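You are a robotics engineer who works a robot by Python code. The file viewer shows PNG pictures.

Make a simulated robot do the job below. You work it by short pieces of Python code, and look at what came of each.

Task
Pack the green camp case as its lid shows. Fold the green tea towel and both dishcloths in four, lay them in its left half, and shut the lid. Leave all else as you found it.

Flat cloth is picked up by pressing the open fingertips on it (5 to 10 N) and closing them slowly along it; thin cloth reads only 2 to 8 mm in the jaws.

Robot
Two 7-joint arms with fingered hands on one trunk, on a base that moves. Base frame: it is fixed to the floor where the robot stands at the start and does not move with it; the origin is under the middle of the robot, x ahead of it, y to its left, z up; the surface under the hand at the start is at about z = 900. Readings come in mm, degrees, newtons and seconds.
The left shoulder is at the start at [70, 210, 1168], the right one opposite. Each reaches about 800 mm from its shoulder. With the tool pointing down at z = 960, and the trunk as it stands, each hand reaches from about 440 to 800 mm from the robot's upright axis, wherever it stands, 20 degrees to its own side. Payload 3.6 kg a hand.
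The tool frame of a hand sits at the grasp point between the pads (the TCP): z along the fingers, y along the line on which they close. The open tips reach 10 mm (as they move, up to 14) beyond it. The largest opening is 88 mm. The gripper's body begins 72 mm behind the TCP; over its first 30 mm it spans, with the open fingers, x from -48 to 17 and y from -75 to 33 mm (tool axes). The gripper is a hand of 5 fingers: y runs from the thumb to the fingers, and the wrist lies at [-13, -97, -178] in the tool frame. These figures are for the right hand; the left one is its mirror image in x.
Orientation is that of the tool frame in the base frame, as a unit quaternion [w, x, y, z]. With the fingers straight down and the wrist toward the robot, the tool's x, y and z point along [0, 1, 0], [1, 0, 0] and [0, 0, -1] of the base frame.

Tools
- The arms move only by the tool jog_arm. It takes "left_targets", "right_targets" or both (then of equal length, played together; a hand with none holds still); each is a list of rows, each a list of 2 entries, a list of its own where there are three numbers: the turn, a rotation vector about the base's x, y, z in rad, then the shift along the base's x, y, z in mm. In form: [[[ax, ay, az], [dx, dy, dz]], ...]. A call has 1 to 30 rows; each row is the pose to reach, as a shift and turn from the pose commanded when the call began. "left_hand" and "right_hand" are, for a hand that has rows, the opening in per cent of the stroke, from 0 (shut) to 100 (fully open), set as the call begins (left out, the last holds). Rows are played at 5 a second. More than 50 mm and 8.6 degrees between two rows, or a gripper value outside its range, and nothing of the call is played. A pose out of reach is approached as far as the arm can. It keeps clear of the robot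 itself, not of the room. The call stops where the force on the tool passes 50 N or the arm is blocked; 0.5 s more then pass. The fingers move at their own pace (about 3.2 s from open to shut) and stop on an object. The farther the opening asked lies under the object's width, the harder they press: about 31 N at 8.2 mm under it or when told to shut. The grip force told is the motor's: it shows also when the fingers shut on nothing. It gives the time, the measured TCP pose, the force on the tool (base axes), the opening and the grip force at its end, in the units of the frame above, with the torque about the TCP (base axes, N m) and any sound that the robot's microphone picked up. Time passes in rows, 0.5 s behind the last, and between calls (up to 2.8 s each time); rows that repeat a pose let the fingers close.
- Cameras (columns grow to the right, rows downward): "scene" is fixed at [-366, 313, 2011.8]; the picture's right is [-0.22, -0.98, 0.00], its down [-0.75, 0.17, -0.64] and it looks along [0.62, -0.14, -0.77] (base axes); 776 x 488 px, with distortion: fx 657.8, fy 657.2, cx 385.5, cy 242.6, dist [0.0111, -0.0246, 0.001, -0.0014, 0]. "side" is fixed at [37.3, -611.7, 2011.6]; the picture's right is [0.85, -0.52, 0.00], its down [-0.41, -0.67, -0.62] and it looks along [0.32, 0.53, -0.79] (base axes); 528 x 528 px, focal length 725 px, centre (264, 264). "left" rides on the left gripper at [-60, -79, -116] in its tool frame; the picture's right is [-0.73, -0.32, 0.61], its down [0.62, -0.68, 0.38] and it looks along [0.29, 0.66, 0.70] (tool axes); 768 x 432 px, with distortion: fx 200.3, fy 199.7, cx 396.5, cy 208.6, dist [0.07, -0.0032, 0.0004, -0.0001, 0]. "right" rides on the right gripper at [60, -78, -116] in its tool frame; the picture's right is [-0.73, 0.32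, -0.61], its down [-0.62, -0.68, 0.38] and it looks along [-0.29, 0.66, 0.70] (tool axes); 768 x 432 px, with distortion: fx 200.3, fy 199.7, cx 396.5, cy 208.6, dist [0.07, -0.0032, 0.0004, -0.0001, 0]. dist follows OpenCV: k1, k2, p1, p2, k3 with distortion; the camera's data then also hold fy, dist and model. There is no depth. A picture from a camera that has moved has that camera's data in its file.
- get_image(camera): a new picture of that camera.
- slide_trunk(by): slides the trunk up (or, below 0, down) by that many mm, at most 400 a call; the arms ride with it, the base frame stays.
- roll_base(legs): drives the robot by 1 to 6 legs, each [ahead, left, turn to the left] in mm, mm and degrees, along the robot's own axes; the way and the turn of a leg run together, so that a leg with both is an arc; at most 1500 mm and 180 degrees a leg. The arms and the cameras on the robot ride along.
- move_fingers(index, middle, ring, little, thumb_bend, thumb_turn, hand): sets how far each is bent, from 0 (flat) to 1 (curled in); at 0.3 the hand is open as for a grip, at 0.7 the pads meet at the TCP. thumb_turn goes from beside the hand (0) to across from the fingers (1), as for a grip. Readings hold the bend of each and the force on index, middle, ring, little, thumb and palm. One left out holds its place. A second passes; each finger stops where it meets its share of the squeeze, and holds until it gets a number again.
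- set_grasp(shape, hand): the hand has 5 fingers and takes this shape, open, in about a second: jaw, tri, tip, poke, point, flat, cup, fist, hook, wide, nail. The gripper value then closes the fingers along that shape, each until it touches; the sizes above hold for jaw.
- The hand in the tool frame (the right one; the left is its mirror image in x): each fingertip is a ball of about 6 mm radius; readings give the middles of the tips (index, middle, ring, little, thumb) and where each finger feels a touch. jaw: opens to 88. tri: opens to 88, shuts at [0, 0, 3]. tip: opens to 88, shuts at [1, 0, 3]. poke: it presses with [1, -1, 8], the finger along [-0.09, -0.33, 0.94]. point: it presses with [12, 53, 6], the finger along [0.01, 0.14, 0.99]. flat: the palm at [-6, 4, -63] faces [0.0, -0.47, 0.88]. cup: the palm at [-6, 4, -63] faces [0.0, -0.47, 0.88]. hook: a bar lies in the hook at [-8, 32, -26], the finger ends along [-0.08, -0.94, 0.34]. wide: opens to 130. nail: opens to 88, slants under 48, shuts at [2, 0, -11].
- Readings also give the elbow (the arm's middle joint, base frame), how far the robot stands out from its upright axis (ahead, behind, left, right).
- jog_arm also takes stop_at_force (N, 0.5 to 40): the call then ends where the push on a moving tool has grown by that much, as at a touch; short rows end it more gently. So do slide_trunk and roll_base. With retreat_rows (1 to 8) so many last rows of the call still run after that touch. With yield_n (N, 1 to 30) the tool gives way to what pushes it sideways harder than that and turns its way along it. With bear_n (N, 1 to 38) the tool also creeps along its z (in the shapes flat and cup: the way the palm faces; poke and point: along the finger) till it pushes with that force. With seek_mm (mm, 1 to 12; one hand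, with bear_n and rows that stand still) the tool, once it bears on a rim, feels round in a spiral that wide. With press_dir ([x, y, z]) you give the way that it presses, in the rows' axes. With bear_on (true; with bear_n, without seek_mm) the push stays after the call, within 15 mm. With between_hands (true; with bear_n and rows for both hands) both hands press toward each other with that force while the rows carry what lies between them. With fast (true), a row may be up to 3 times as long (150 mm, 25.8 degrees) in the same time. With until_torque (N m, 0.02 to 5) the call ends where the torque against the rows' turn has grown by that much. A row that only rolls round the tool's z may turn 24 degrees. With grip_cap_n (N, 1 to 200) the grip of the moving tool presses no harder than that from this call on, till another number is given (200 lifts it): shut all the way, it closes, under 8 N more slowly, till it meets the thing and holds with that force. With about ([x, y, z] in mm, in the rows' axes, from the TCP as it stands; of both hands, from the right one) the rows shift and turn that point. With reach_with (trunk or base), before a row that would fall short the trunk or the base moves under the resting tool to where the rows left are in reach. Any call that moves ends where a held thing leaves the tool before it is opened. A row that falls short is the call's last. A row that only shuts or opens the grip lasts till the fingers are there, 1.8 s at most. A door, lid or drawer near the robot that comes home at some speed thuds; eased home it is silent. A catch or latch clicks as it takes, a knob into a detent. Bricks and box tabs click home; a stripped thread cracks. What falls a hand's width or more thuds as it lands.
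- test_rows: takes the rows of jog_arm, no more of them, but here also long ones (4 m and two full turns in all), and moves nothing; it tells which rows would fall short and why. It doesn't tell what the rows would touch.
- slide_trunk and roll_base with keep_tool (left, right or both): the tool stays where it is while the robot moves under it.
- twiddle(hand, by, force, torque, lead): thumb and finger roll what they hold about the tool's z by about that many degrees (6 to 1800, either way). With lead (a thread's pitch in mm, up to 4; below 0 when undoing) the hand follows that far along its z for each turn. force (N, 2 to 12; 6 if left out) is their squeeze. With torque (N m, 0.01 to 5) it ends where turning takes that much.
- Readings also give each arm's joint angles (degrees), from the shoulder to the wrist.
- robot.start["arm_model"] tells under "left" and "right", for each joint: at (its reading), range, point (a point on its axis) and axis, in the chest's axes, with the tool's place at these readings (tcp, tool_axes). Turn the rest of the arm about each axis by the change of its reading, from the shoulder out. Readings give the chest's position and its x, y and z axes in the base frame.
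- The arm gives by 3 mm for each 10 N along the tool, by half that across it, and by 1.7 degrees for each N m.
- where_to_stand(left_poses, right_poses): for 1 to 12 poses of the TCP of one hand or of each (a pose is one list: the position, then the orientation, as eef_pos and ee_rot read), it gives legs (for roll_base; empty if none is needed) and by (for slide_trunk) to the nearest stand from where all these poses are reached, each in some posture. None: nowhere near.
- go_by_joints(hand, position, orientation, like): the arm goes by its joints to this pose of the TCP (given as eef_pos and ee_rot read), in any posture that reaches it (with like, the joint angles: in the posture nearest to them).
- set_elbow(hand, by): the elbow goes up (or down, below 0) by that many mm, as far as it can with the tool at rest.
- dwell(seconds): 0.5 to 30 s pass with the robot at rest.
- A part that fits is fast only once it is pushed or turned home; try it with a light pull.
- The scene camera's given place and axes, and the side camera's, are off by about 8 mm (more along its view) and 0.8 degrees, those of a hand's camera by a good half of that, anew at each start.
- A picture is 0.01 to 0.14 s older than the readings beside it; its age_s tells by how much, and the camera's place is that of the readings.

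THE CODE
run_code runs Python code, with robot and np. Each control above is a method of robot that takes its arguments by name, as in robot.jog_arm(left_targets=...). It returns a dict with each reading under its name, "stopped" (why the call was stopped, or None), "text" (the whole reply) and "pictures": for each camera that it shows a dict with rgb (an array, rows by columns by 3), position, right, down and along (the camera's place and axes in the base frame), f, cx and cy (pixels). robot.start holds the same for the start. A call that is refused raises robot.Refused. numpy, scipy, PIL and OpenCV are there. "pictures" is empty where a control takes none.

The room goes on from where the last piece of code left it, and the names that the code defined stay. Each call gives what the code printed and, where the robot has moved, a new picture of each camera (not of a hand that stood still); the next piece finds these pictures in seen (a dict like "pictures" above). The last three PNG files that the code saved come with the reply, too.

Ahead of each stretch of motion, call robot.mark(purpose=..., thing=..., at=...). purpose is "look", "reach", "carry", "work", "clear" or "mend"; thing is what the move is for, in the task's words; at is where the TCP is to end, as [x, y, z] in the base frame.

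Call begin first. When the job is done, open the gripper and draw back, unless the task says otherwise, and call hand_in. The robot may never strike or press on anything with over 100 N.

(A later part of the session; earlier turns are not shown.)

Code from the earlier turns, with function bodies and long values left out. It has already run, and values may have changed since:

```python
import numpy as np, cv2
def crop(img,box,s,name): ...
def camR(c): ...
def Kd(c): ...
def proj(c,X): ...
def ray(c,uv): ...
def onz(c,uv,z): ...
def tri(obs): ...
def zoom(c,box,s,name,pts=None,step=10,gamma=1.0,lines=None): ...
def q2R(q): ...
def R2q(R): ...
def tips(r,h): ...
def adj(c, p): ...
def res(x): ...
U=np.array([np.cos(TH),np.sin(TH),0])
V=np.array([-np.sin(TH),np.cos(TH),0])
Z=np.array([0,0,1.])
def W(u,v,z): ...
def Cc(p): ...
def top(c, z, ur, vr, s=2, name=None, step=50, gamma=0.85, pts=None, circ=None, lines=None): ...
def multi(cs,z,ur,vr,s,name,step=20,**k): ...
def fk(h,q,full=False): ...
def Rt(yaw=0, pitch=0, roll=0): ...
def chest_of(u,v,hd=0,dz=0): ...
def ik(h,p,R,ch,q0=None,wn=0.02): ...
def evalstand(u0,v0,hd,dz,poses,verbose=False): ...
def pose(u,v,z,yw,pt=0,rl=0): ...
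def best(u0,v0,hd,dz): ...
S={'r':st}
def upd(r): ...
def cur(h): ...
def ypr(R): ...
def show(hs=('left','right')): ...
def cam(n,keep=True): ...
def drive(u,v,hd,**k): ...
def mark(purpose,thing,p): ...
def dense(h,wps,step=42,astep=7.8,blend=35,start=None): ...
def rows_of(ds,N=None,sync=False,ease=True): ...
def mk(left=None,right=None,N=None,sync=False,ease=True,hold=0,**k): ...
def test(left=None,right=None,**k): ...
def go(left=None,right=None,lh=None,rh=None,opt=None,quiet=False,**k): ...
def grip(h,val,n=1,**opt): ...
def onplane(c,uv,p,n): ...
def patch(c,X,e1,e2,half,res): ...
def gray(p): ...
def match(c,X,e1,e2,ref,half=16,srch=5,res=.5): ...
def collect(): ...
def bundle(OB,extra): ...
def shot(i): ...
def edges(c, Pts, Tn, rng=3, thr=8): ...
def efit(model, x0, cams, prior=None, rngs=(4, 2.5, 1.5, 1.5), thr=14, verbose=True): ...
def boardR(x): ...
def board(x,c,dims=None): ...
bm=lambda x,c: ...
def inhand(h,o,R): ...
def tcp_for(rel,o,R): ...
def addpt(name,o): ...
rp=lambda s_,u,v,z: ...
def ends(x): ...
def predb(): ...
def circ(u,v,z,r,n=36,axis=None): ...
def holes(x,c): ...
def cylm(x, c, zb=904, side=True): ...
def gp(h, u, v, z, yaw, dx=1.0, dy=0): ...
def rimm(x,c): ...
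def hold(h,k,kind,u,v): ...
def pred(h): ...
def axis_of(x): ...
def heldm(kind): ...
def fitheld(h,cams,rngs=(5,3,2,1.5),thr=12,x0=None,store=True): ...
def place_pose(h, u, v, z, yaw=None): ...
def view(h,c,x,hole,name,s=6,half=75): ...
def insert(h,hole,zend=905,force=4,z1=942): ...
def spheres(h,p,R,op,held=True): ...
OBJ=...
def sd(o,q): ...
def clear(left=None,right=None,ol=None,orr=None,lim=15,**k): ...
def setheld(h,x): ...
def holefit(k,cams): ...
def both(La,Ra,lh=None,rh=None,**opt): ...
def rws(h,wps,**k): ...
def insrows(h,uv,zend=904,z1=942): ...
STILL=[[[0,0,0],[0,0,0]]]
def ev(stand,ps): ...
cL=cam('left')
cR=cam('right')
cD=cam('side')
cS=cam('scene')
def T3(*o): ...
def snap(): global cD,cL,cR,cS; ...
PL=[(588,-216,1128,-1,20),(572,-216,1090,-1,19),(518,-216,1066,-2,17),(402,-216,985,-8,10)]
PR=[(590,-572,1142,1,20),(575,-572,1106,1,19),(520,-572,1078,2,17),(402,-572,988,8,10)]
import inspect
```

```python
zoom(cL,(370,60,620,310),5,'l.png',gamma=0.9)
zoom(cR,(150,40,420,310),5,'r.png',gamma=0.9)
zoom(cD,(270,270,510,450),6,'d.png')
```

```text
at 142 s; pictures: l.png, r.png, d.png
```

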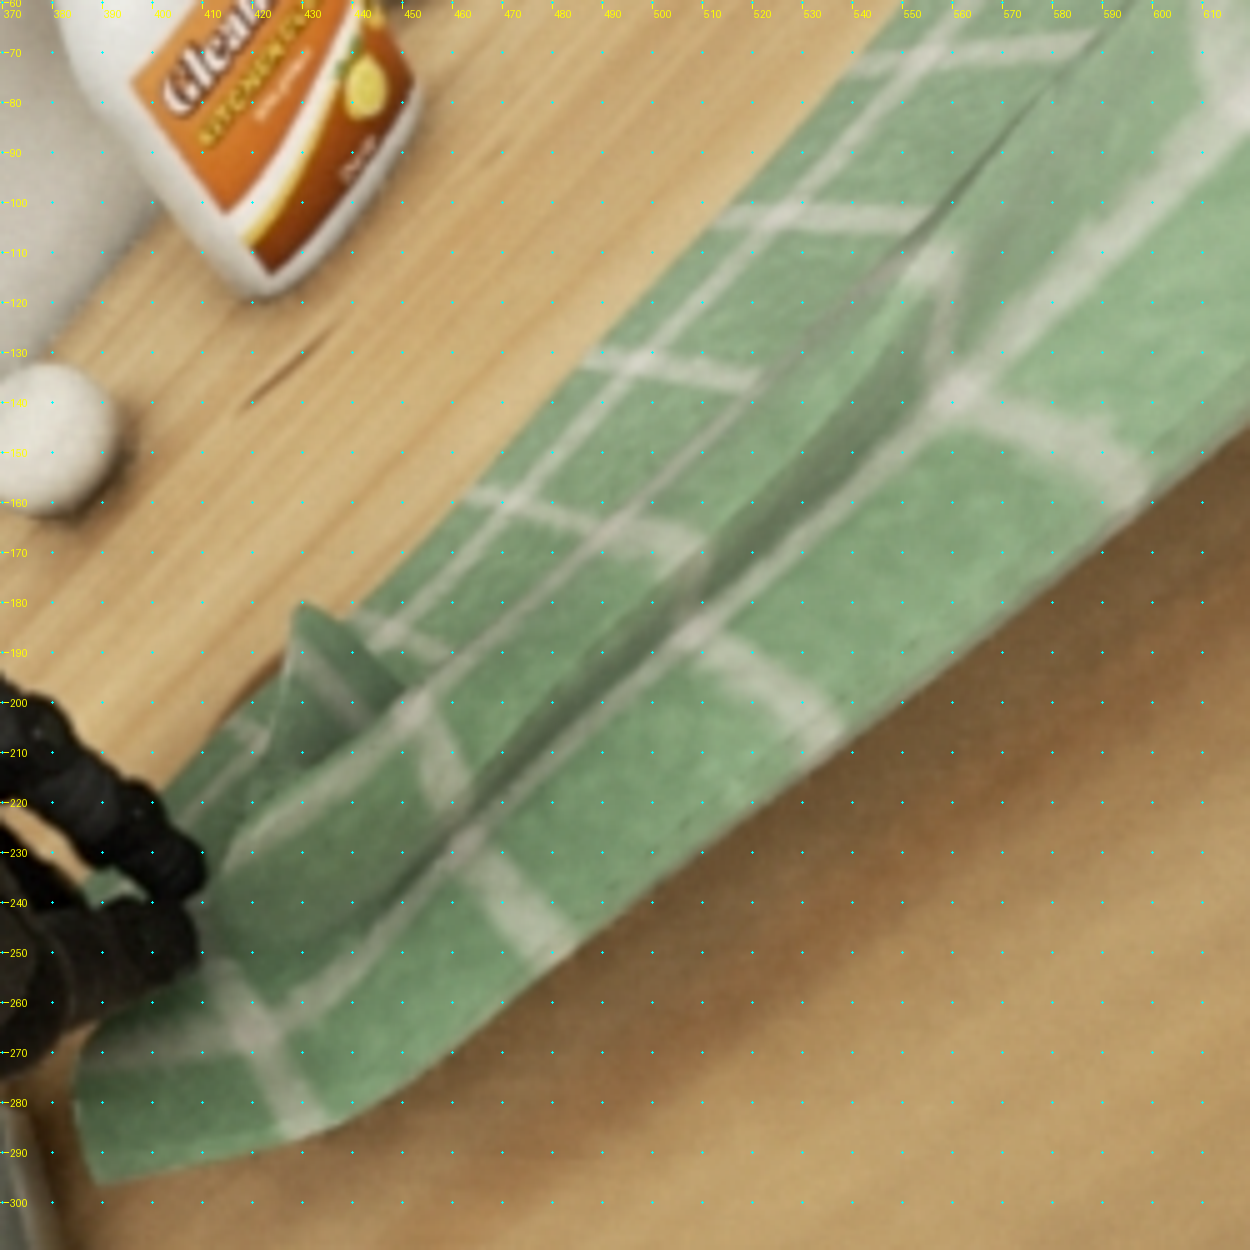

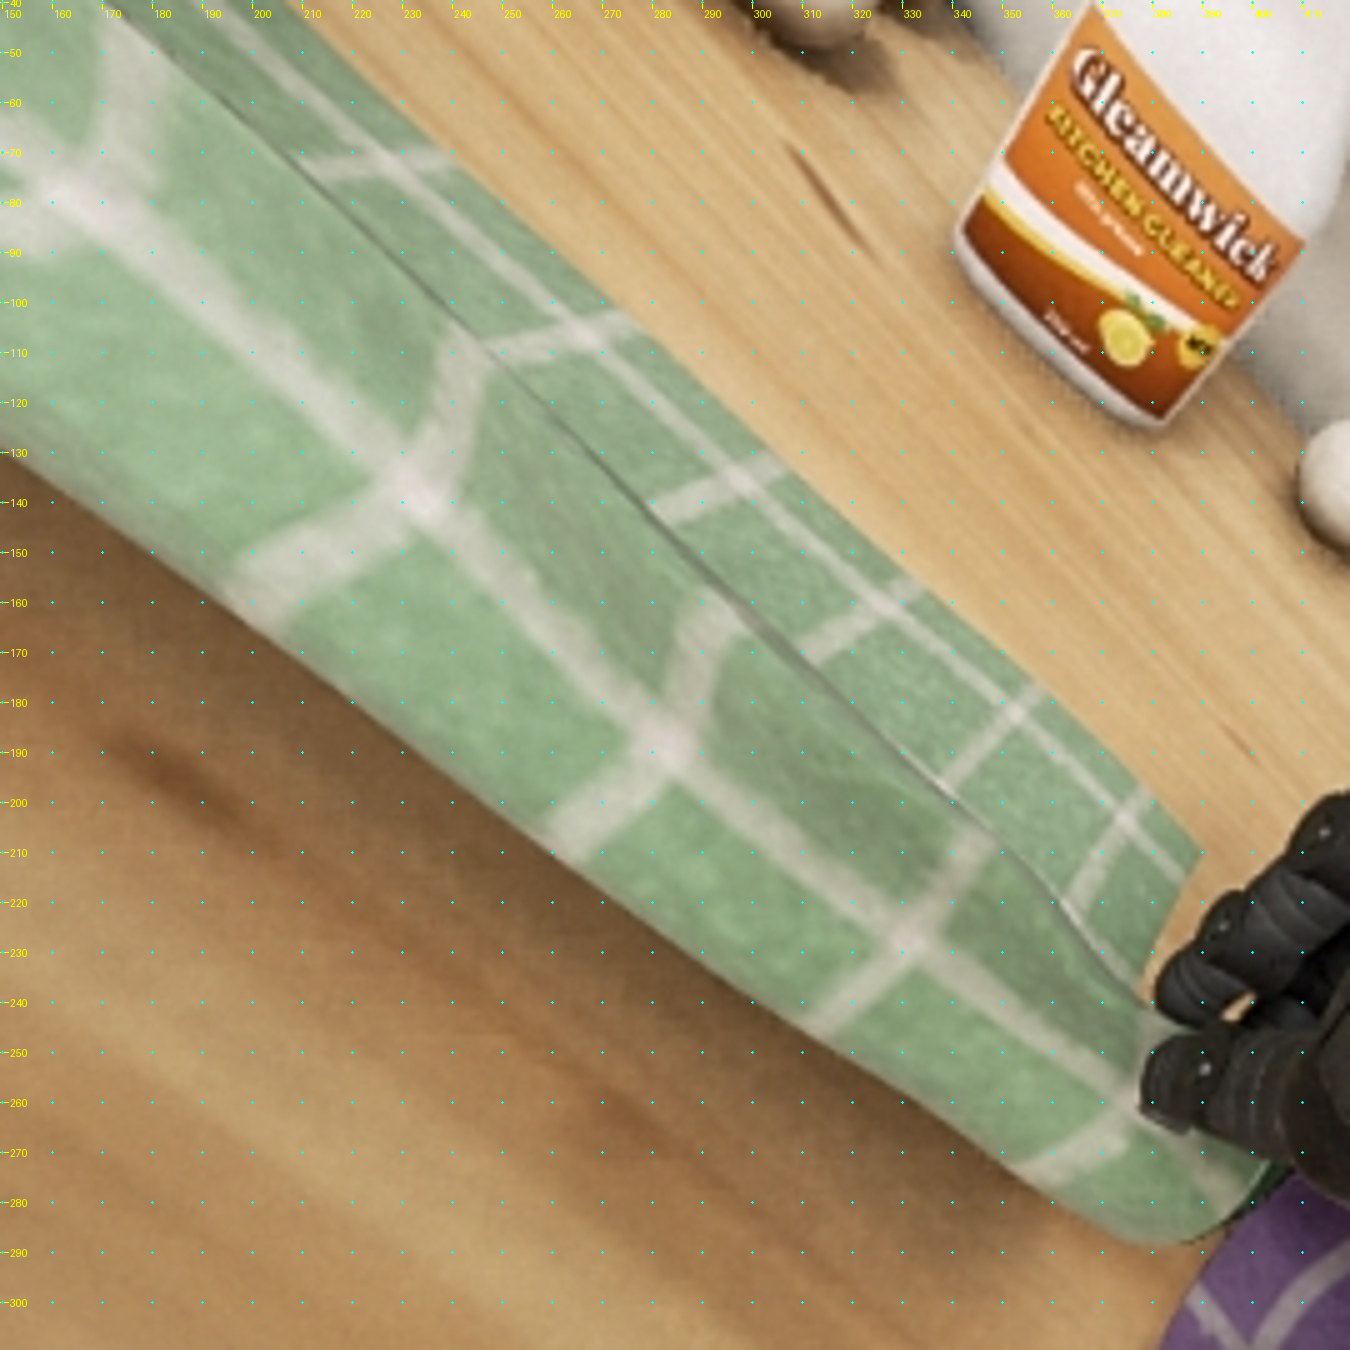

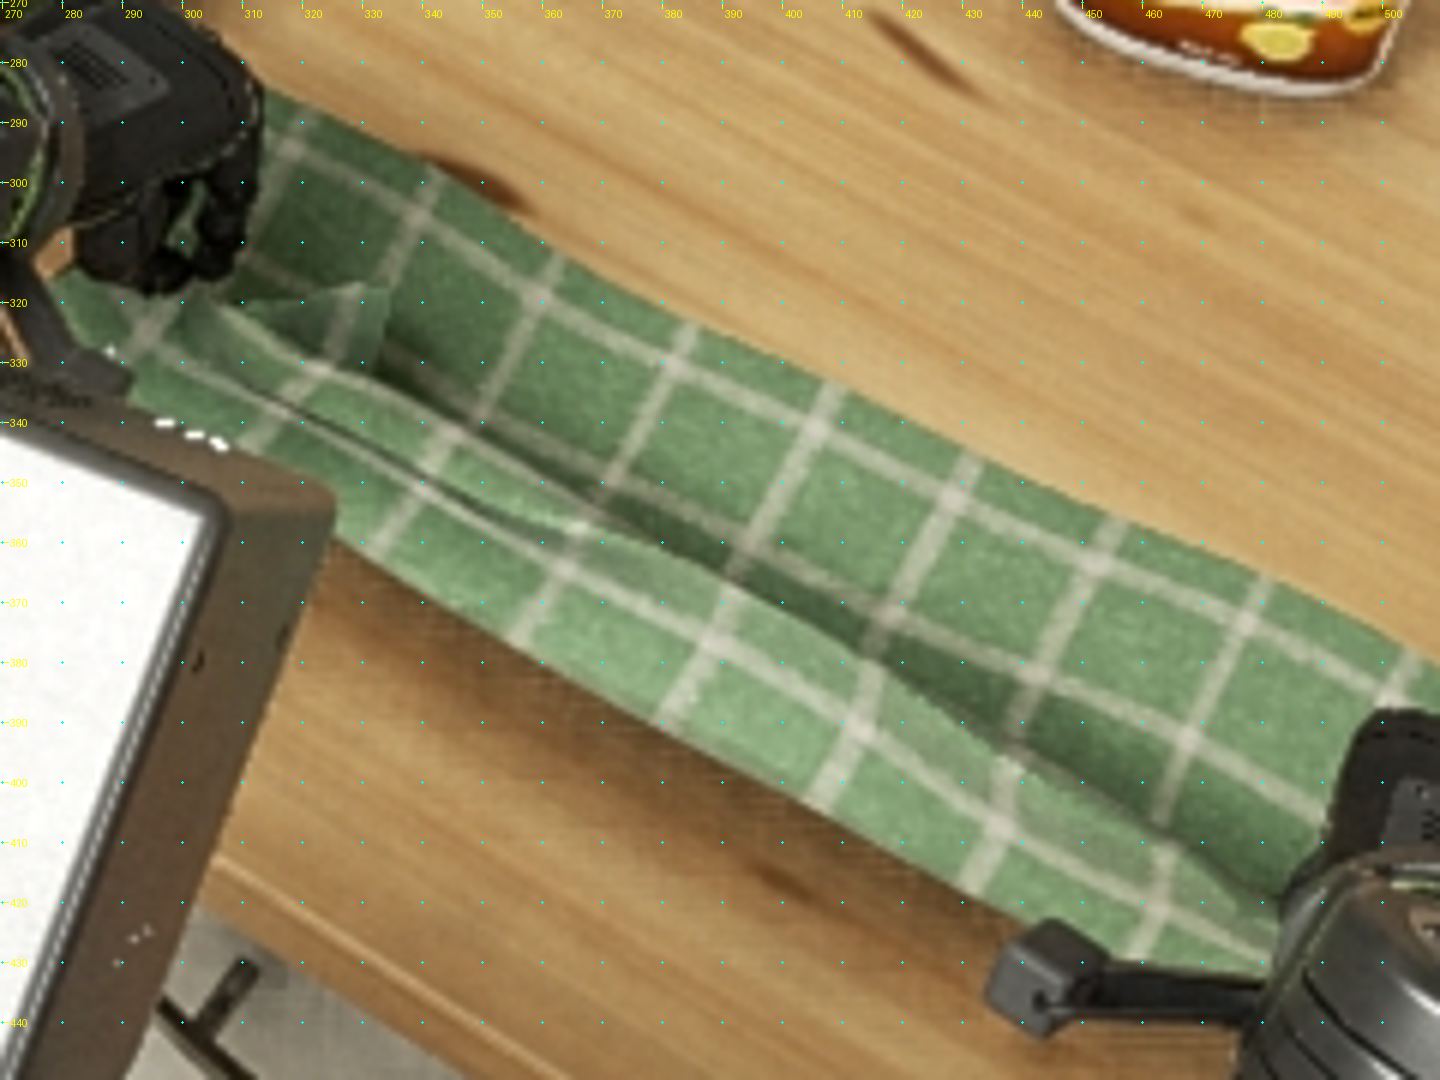

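```python
for n,a,b in [('A',(419,266),(295,324.5)),('B',(461,229),(315,338)),('C',(508,186),(340,351)),('D',(559,139),(364,364)),('B2',(452,201),(323,331)),('C2',(491,165),(345,341)),('cor',(430,180),(335,317)),('cor',(430,180),(330,317))]:
    print(n,T3((cL,a),(cD,b)))
for n,a,b in [('H',(332,229),(463,421)),('G',(283,189),(435,407)),('F',(232,138),(413,391)),('E',(163,79),(387,377)),('Htop',(345,205),(464,410)),('Gtop',(293,158),(438,396)),('Ftop',(244,108),(416,380))]:
    print(n,T3((cR,a),(cD,b)))
print(tips(S['r'],'left'),tips(S['r'],'right'))
```

```text
[ 390.  -216.2  958.8] [1.4, 0.6]
A [ 390.  -216.2  958.8]
[ 385.8 -261.   962.4] [0.6, 0.3]
B [ 385.8 -261.   962.4]
[ 392.2 -307.4  955.5] [0.0, 0.0]
C [ 392.2 -307.4  955.5]
[ 395.1 -352.6  953.8] [0.1, 0.0]
D [ 395.1 -352.6  953.8]
[ 392.9 -270.8  983.5] [0.2, 0.1]
B2 [ 392.9 -270.8  983.5]
[ 402.6 -308.9  974. ] [0.8, 0.3]
C2 [ 402.6 -308.9  974. ]
[ 428.2 -271.9  984.1] [0.6, 0.3]
cor [ 428.2 -271.9  984.1]
[ 415.5 -270.   995. ] [1.7, 0.8]
cor [ 415.5 -270.   995. ]
[ 396.5 -532.3  955.4] [0.5, 0.3]
H [ 396.5 -532.3  955.4]
[ 396.9 -485.1  949.4] [1.6, 0.6]
G [ 396.9 -485.1  949.4]
[ 396.  -443.   957.3] [0.6, 0.2]
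F [ 396.  -443.   957.3]
[ 396.3 -396.   954.5] [1.2, 0.3]
E [ 396.3 -396.   954.5]
[ 400.3 -526.1  980.4] [0.1, 0.1]
Htop [ 400.3 -526.1  980.4]
[ 396.3 -481.9  983.2] [1.2, 0.5]
Gtop [ 396.3 -481.9  983.2]
[ 402.9 -439.9  979.4] [2.0, 0.6]
Ftop [ 402.9 -439.9  979.4]
[[461.8 -52.  981.5]
 [449.1 -36.1 980.5]
 [446.5 -22.4 984.8]
 [444.2 -11.1 995.2]
 [450.7 -50.1 983. ]] [[ 588.7 -367.8  984.8]
 [ 595.2 -381.5  984.3]
 [ 601.  -394.7  988.4]
 [ 608.  -405.2  997.9]
 [ 580.8 -379.7  983.9]]
at 142 s; pictures: none, as the robot has not moved
```

```python
Lw=[(430,-208,998,-8,10,0),(488,-197,1000,-6,10,0),(490,-197,978,-6,8,0)]
Rw=[(436,-564,999,8,10,0),(508,-553,1000,6,10,0),(510,-553,978,6,8,0)]
clear(Lw,Rw)
print(OBJ.keys() if isinstance(OBJ,dict) else OBJ)
```

```text
5 rows; hands apart 213 {}
every row is in reach
dict_keys(['div', 'wF', 'wB', 'wR', 'wL', 'lidR', 'lidL', 'lid', 'oil', 'oilcap', 'spray', 'ball2', 'ball1', 'bkL', 'soap', 'soapcap', 'salt', 'pep', 'bkR', 'match'])
at 142 s; pictures: scene, side
```

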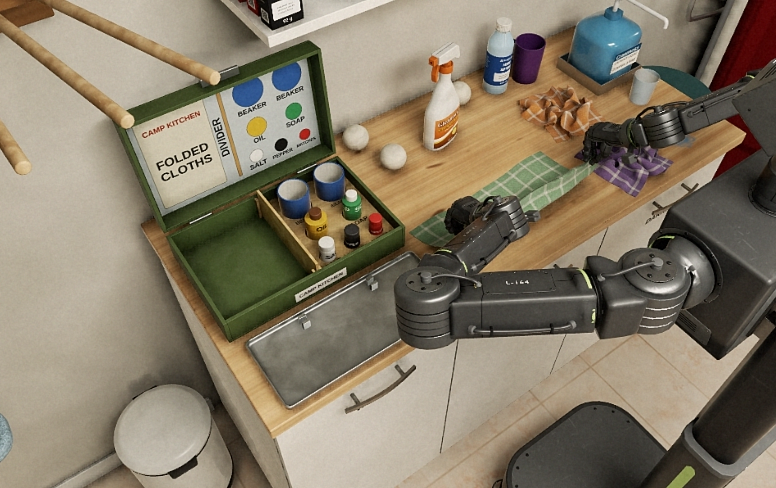

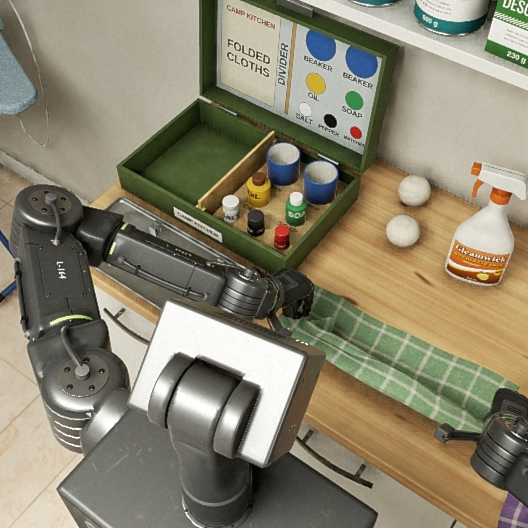

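```python
mark('work','green tea towel',(490,-197,975))
Lw=[(430,-208,997,-8,10,0),(486,-197,998,-6,10,0),(488,-197,975,-6,8,0)]
Rw=[(436,-564,998,8,10,0),(506,-553,998,6,10,0),(508,-553,975,6,8,0)]
go(left=Lw,right=Rw,step=20)
snap()
multi([cS,cD],903,(280,620),(-640,-100),1.6,'m1.png',50)
zoom(cL,(300,20,700,320),3,'l.png',gamma=0.9)
zoom(cR,(70,20,470,320),3,'r.png',gamma=0.9)
```

```text
t 144.3 stopped None base [ -73.4 -394.7] -0.4 chest z 1249.5 []
  left [ 487.5 -196.5  974.9] [-5.9  8.1  0.2] F [-0.2 -1.2  0.2] T [0.05, -0.01, 0.07] open 0.0 grip 15.7 ff [0.0, 0.1, 0.1, 0.0, 0.0, 0.0] q [86.0, 55.0, -106.0, 112.0, 34.0, -52.0, 76.0] elb [ 199.   51. 1229.]
  right [ 507.6 -553.4  975.3] [ 6.1  8.2 -0.3] F [-0.3  0.5 -0.6] T [0.06, -0.08, 0.01] open 0.0 grip 16.3 ff [0.1, 0.1, 0.0, 0.0, 0.1, 0.0] q [86.0, 47.0, -105.0, 107.0, 36.0, -54.0, 77.0] elb [ 226. -808. 1225.]
at 145 s; pictures: scene, right, left, side, m1.png, l.png, r.png
```

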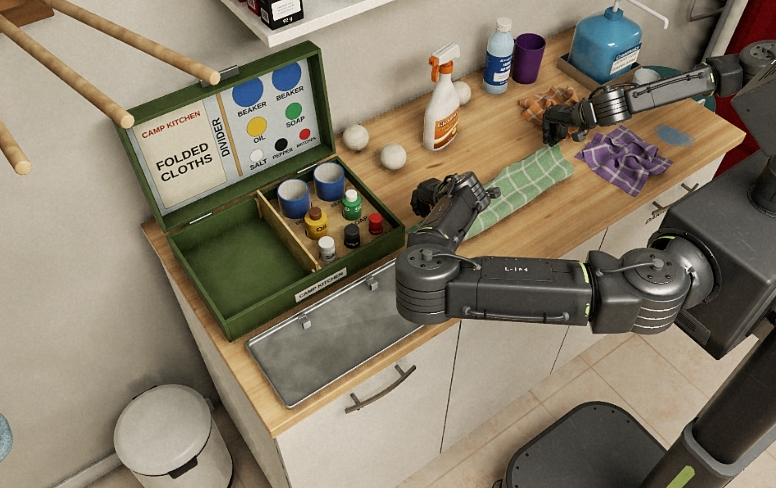

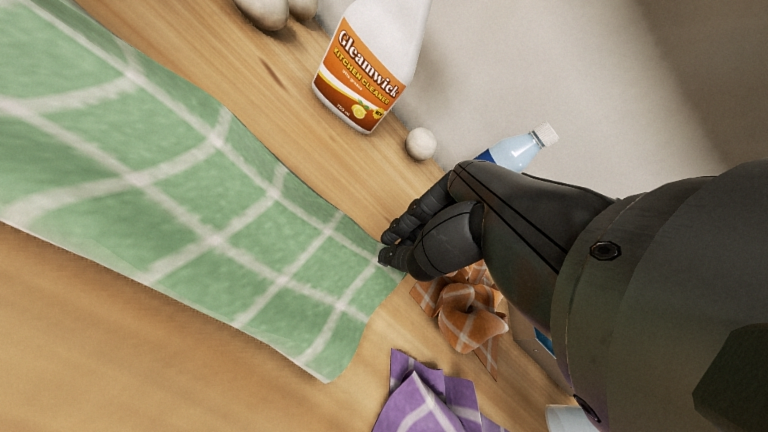

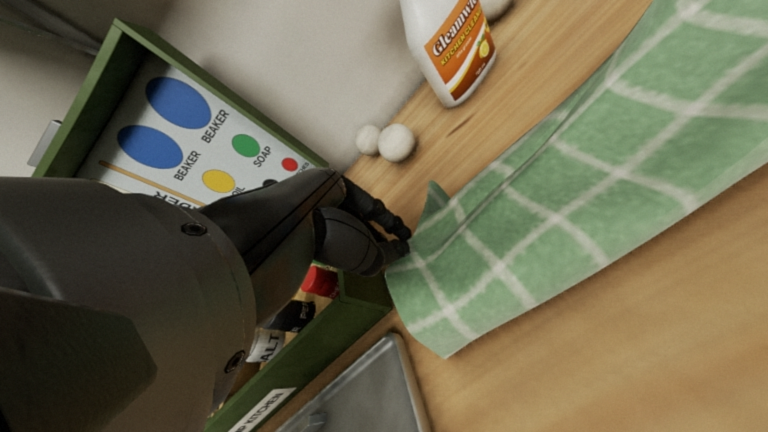

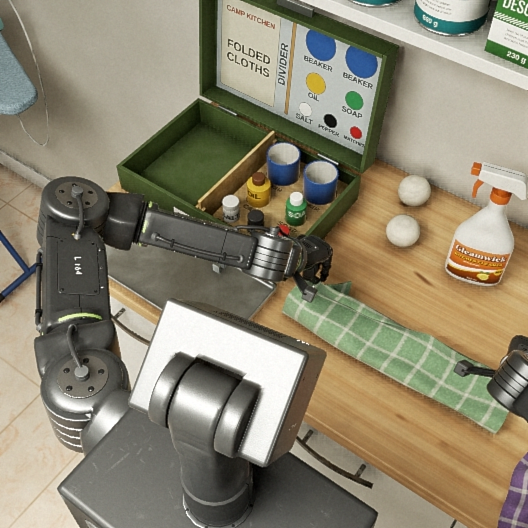

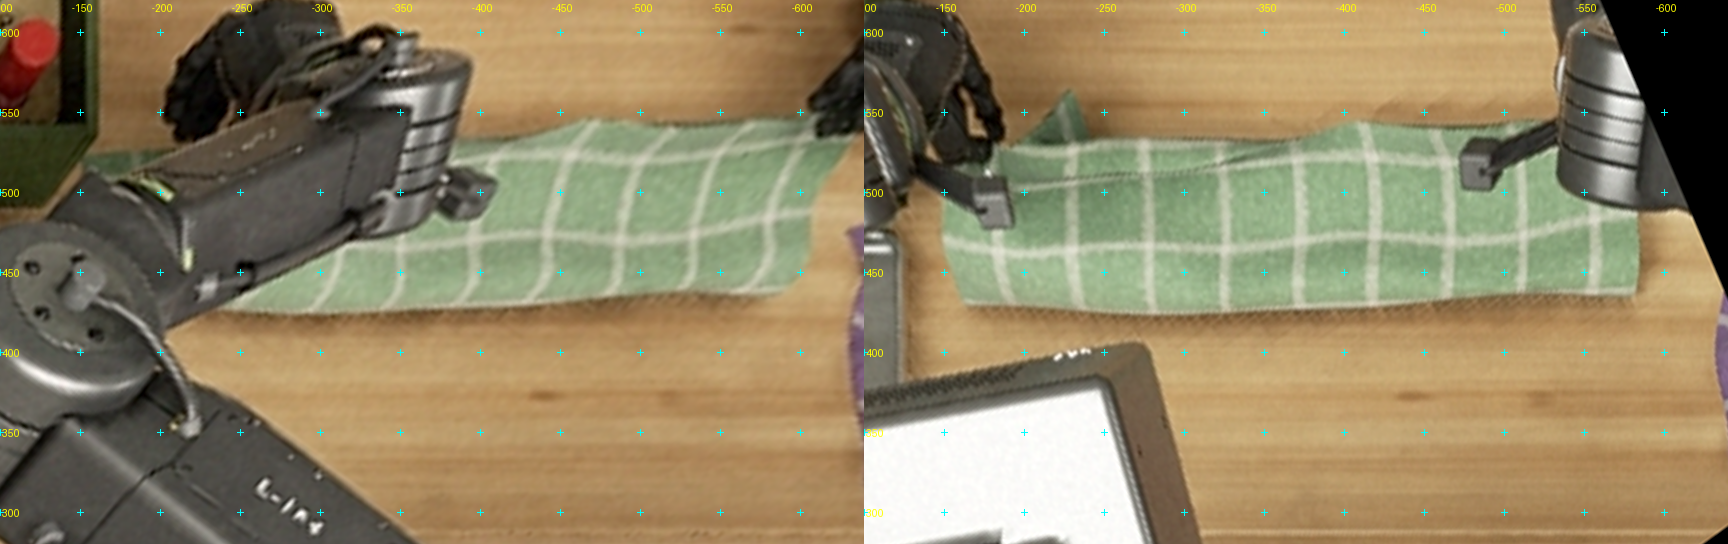

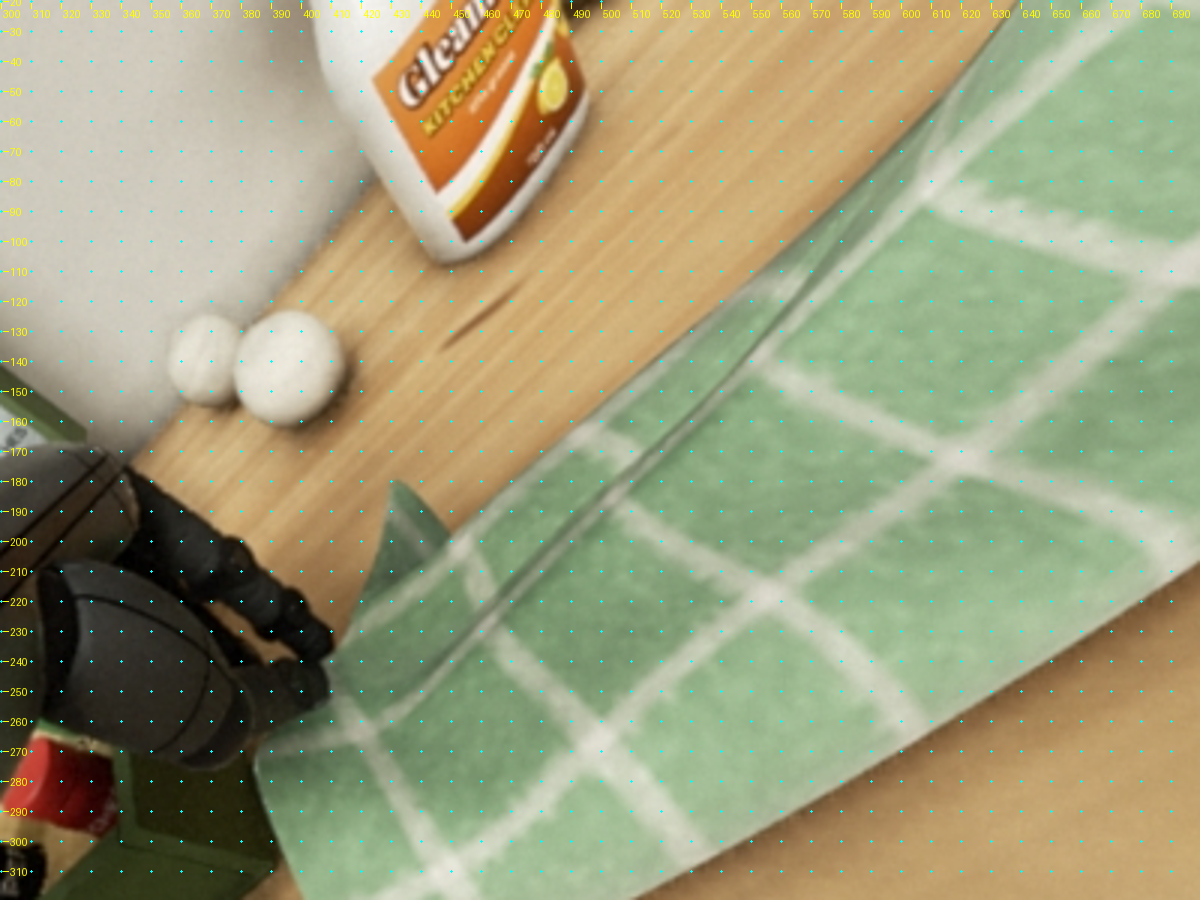

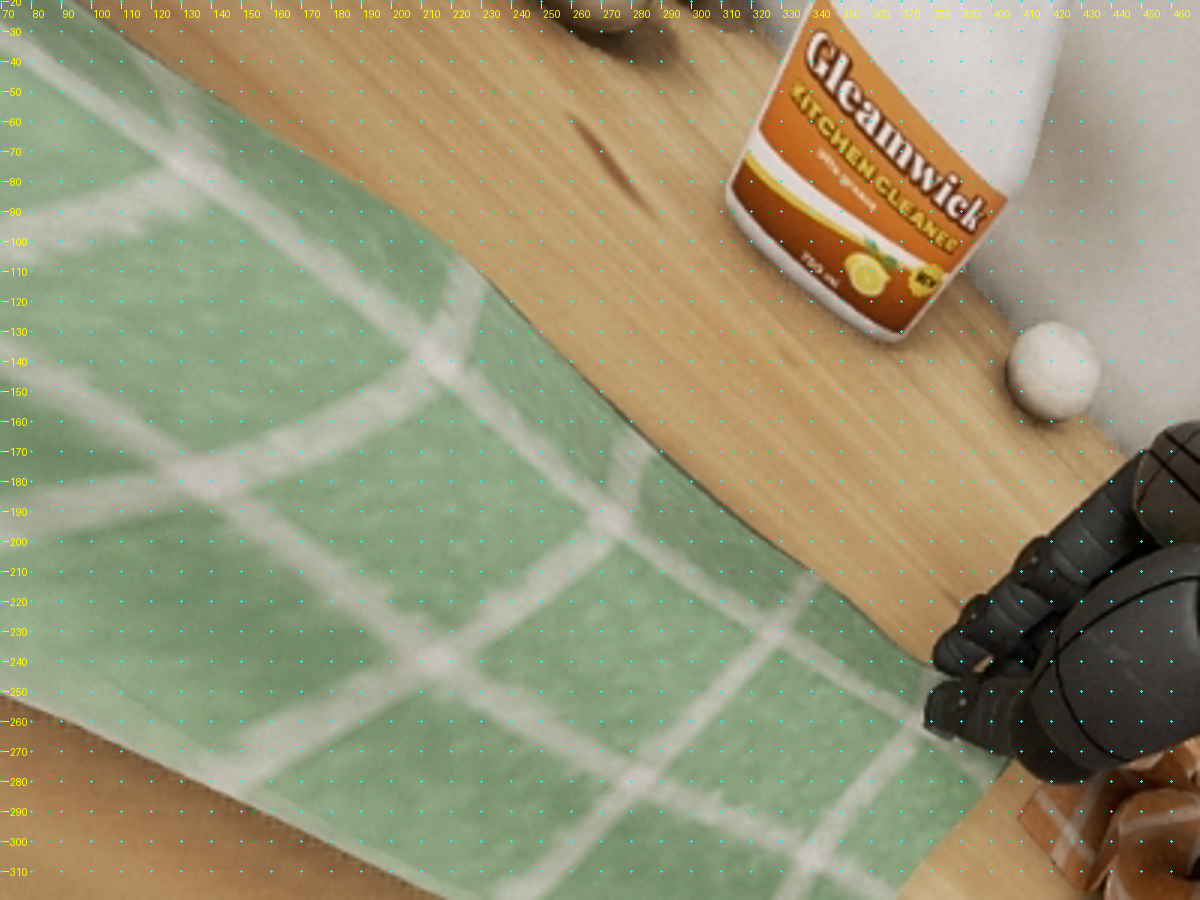

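```python
mark('work','green tea towel',(440,-197,935))
Lw=[(482,-197,962,-6,6,0),(460,-197,948,-5,4,0),(438,-197,938,-4,2,0)]
Rw=[(502,-553,962,6,6,0),(480,-553,948,5,4,0),(458,-553,938,4,2,0)]
go(left=Lw,right=Rw,step=12)
snap()
multi([cS,cD],903,(280,620),(-640,-100),1.6,'m1.png',50)
zoom(cL,(300,20,700,320),3,'l.png',gamma=0.9)
zoom(cR,(70,20,470,320),3,'r.png',gamma=0.9)
```

```text
t 146.6 stopped None base [ -73.4 -394.7] -0.4 chest z 1249.7 []
  left [ 438.  -197.1  938.4] [-4.   2.   0.2] F [ 0.2 -0.6 -0.2] T [0.01, -0.01, 0.03] open 0.0 grip 15.8 ff [0.0, 0.0, 0.0, 0.1, 0.0, 0.0] q [83.0, 56.0, -109.0, 118.0, 34.0, -57.0, 80.0] elb [ 191.   56. 1218.]
  right [ 458.  -552.5  938.1] [3.6 1.9 0.2] F [0.4 0.5 0.2] T [-0.0, 0.07, 0.01] open 0.0 grip 15.8 ff [0.0, 0.1, 0.0, 0.0, 0.0, 0.0] q [83.0, 48.0, -107.0, 112.0, 36.0, -59.0, 81.0] elb [ 219. -813. 1213.]
at 147 s; pictures: scene, right, left, side, m1.png, l.png, r.png
```

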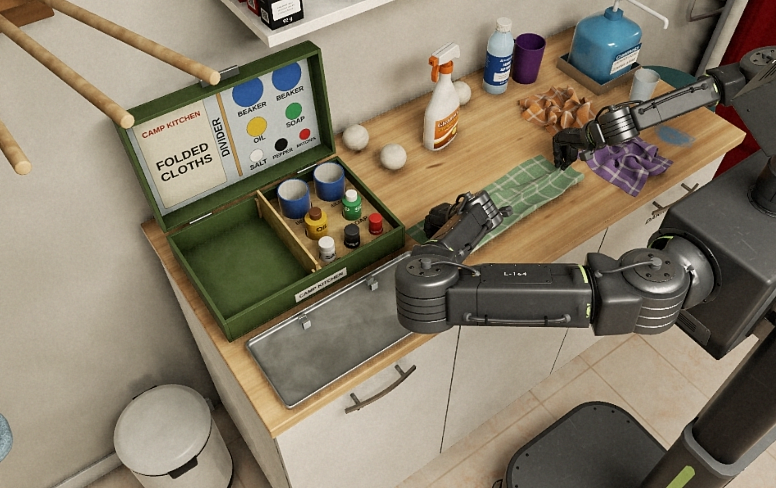

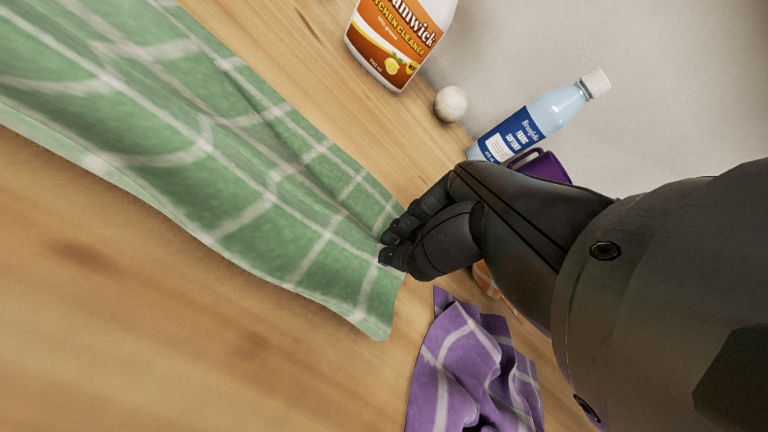

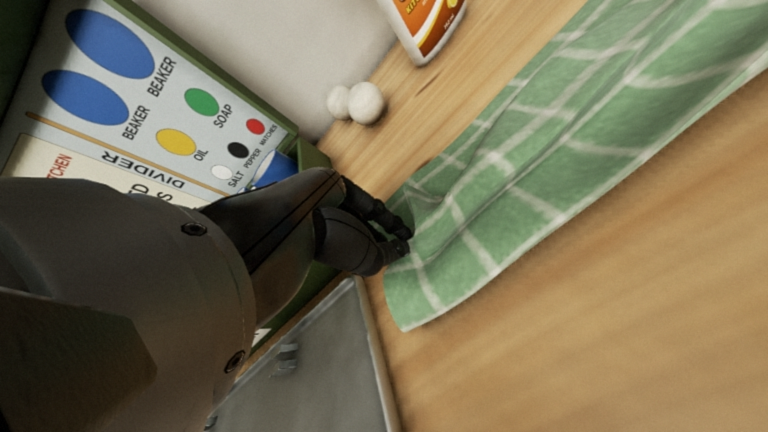

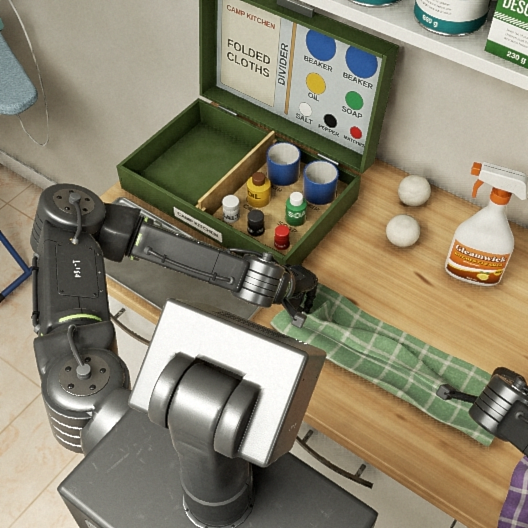

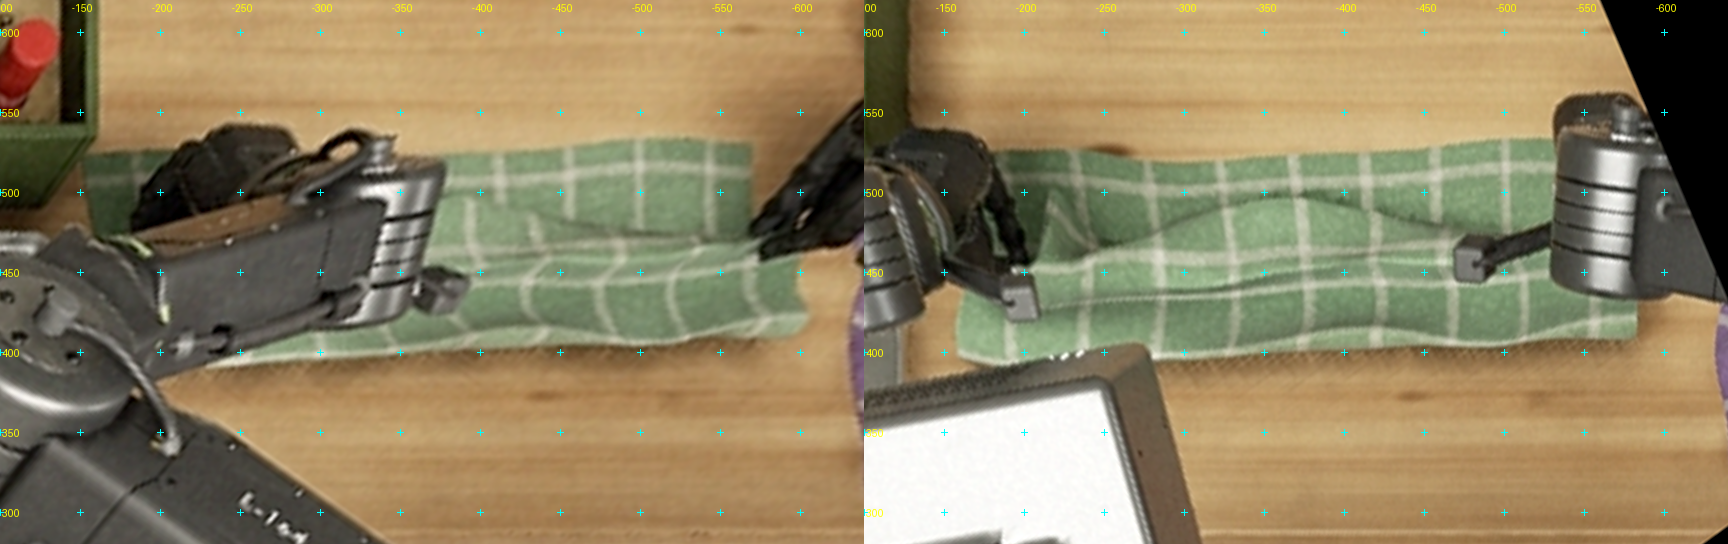

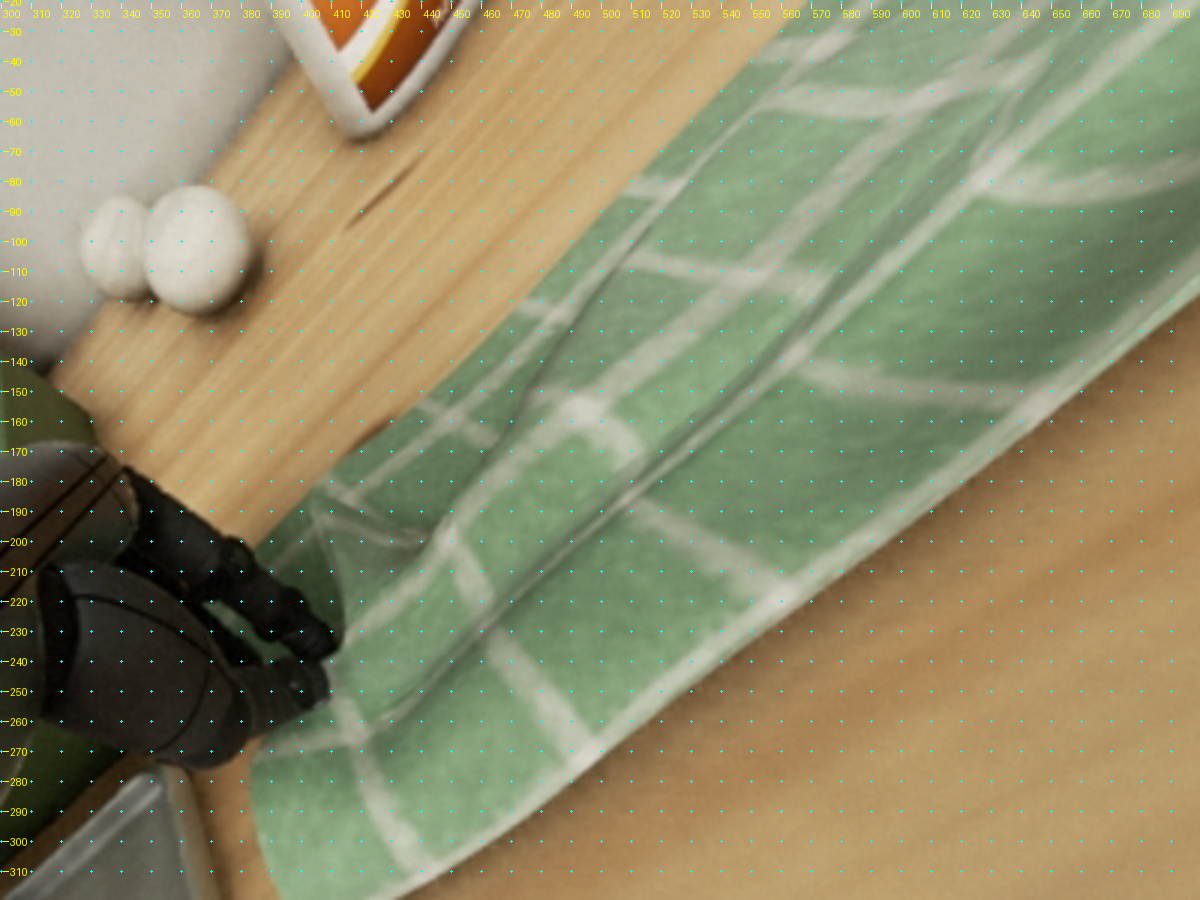

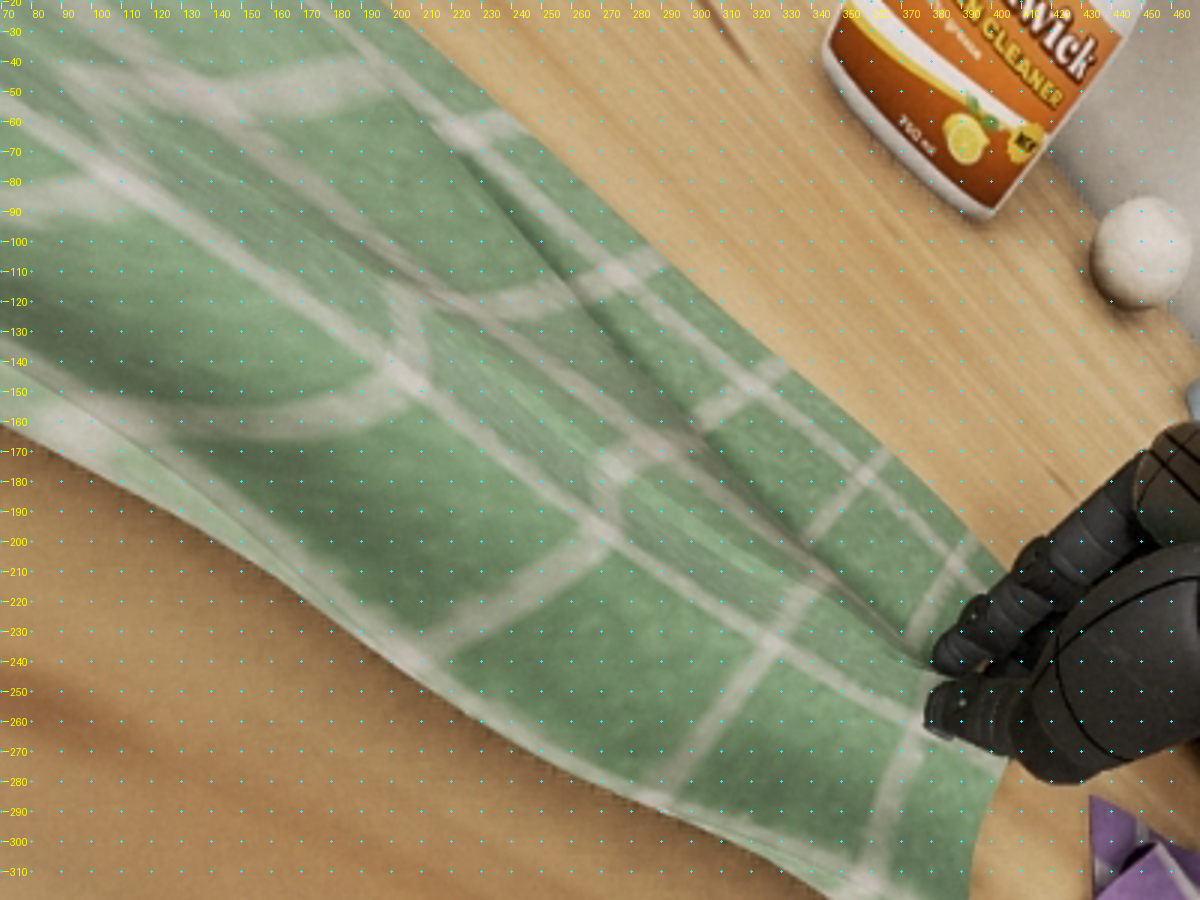

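```python
Lw=[(436,-196,917,0,0.8,0)]
Rw=[(450,-553,917,0,0.8,0)]
clear(Lw+[(476,-196,912,0,0.8,0)],Rw+[(490,-553,912,0,0.8,0)],ol=76,orr=76)
import inspect
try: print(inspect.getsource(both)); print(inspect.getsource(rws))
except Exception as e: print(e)
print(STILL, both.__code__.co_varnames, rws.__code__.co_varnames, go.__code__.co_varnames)
```

```text
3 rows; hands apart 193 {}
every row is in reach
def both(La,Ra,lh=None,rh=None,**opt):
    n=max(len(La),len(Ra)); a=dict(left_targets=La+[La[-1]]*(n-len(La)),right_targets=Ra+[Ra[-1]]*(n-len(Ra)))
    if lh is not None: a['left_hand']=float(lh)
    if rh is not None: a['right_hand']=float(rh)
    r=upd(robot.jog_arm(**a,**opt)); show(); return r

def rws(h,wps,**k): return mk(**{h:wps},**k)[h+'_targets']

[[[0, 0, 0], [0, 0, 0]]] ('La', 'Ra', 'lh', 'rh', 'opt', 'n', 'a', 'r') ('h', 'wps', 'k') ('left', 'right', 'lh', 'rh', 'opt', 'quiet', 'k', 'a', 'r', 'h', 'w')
at 147 s; pictures: scene, side
```

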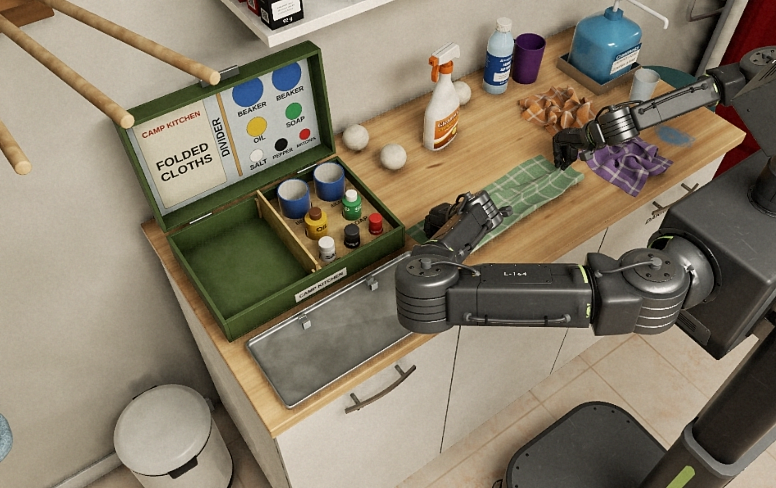

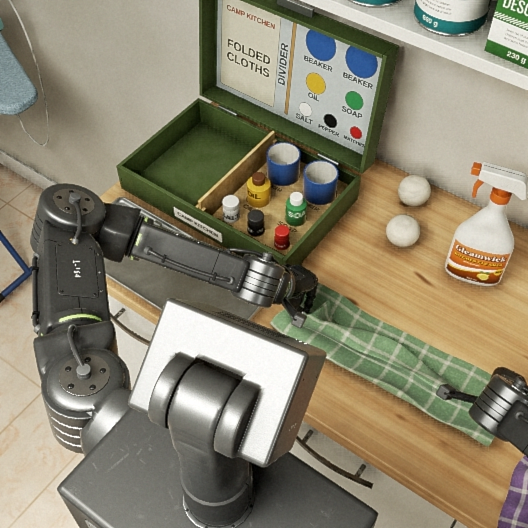

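```python
mark('work','green tea towel',(474,-196,912))
go(left=[(436,-196,919,0,0.8,0)],right=[(452,-553,919,0,0.8,0)],step=10)
both(STILL*4,STILL*4,bear_n=5)
def lin(d,n,n0=0): 
    d=np.array(d,float); w=d[0]*U+d[1]*V+d[2]*Z
    return [[[0,0,0],[0,0,0]]]*n0+[[[0,0,0],list(map(float,w*(i+1)/n))] for i in range(n)]
both(lin((38,0,0),12),lin((38,0,0),12),lh=76,rh=76,bear_n=5)
snap()
multi([cS,cD],903,(280,620),(-640,-100),1.6,'m1.png',50)
zoom(cL,(300,20,700,320),3,'l.png',gamma=0.9)
zoom(cR,(70,20,470,320),3,'r.png',gamma=0.9)
```

```text
t 147.8 stopped None base [ -73.4 -394.6] -0.4 chest z 1249.7 []
  left [ 436.1 -195.6  919.4] [-0.2  1.  -0.2] F [ 0.4 -0.9  0.5] T [0.05, 0.04, 0.03] open 0.0 grip 16.0 ff [0.1, 0.0, 0.0, 0.1, 0.0, 0.0] q [80.0, 55.0, -108.0, 116.0, 32.0, -58.0, 84.0] elb [ 196.   51. 1208.]
  right [ 452.2 -552.8  919.8] [ 0.2  0.8 -0.4] F [1.  0.6 1.9] T [0.02, 0.05, 0.02] open 0.0 grip 16.0 ff [0.1, 0.0, 0.0, 0.1, 0.0, 0.1] q [80.0, 46.0, -107.0, 111.0, 34.0, -62.0, 85.0] elb [ 223. -808. 1203.]
t 149.0 stopped None base [ -73.4 -394.6] -0.4 chest z 1249.7 []
  left [ 436.3 -195.8  915. ] [-0.2  1.1 -0.2] F [ 0.7 -1.   1.2] T [0.03, 0.05, 0.03] open 0.0 grip 16.1 ff [0.0, 0.1, 0.0, 0.1, 0.0, 0.0] q [80.0, 54.0, -108.0, 115.0, 31.0, -58.0, 84.0] elb [ 196.   50. 1205.]
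  right [ 452.2 -552.7  918.6] [ 0.2  0.8 -0.4] F [0.8 0.7 3. ] T [0.04, 0.01, 0.02] open 0.0 grip 15.9 ff [0.0, 0.0, 0.0, 0.0, 0.1, 0.0] q [80.0, 46.0, -107.0, 111.0, 34.0, -61.0, 85.0] elb [ 223. -807. 1202.]
t 152.1 stopped None base [ -73.4 -394.7] -0.4 chest z 1249.7 []
  left [ 473.6 -196.6  911.7] [-0.2  0.7 -0.2] F [-1.  -0.6  5. ] T [0.02, 0.2, 0.02] open 65.9 grip 0.0 ff [0.0, 0.0, 0.0, 0.0, 0.1, 0.0] q [80.0, 50.0, -107.0, 106.0, 36.0, -54.0, 80.0] elb [ 213.   34. 1203.]
  right [ 489.  -552.9  912.1] [ 0.2  0.5 -0.4] F [-2.1  0.2  4.9] T [-0.03, 0.17, -0.02] open 68.2 grip 0.0 ff [0.1, 0.0, 0.0, 0.1, 0.1, 0.0] q [80.0, 42.0, -106.0, 101.0, 38.0, -57.0, 80.0] elb [ 236. -791. 1198.]
at 152 s; pictures: scene, right, left, side, m1.png, l.png, r.png
```

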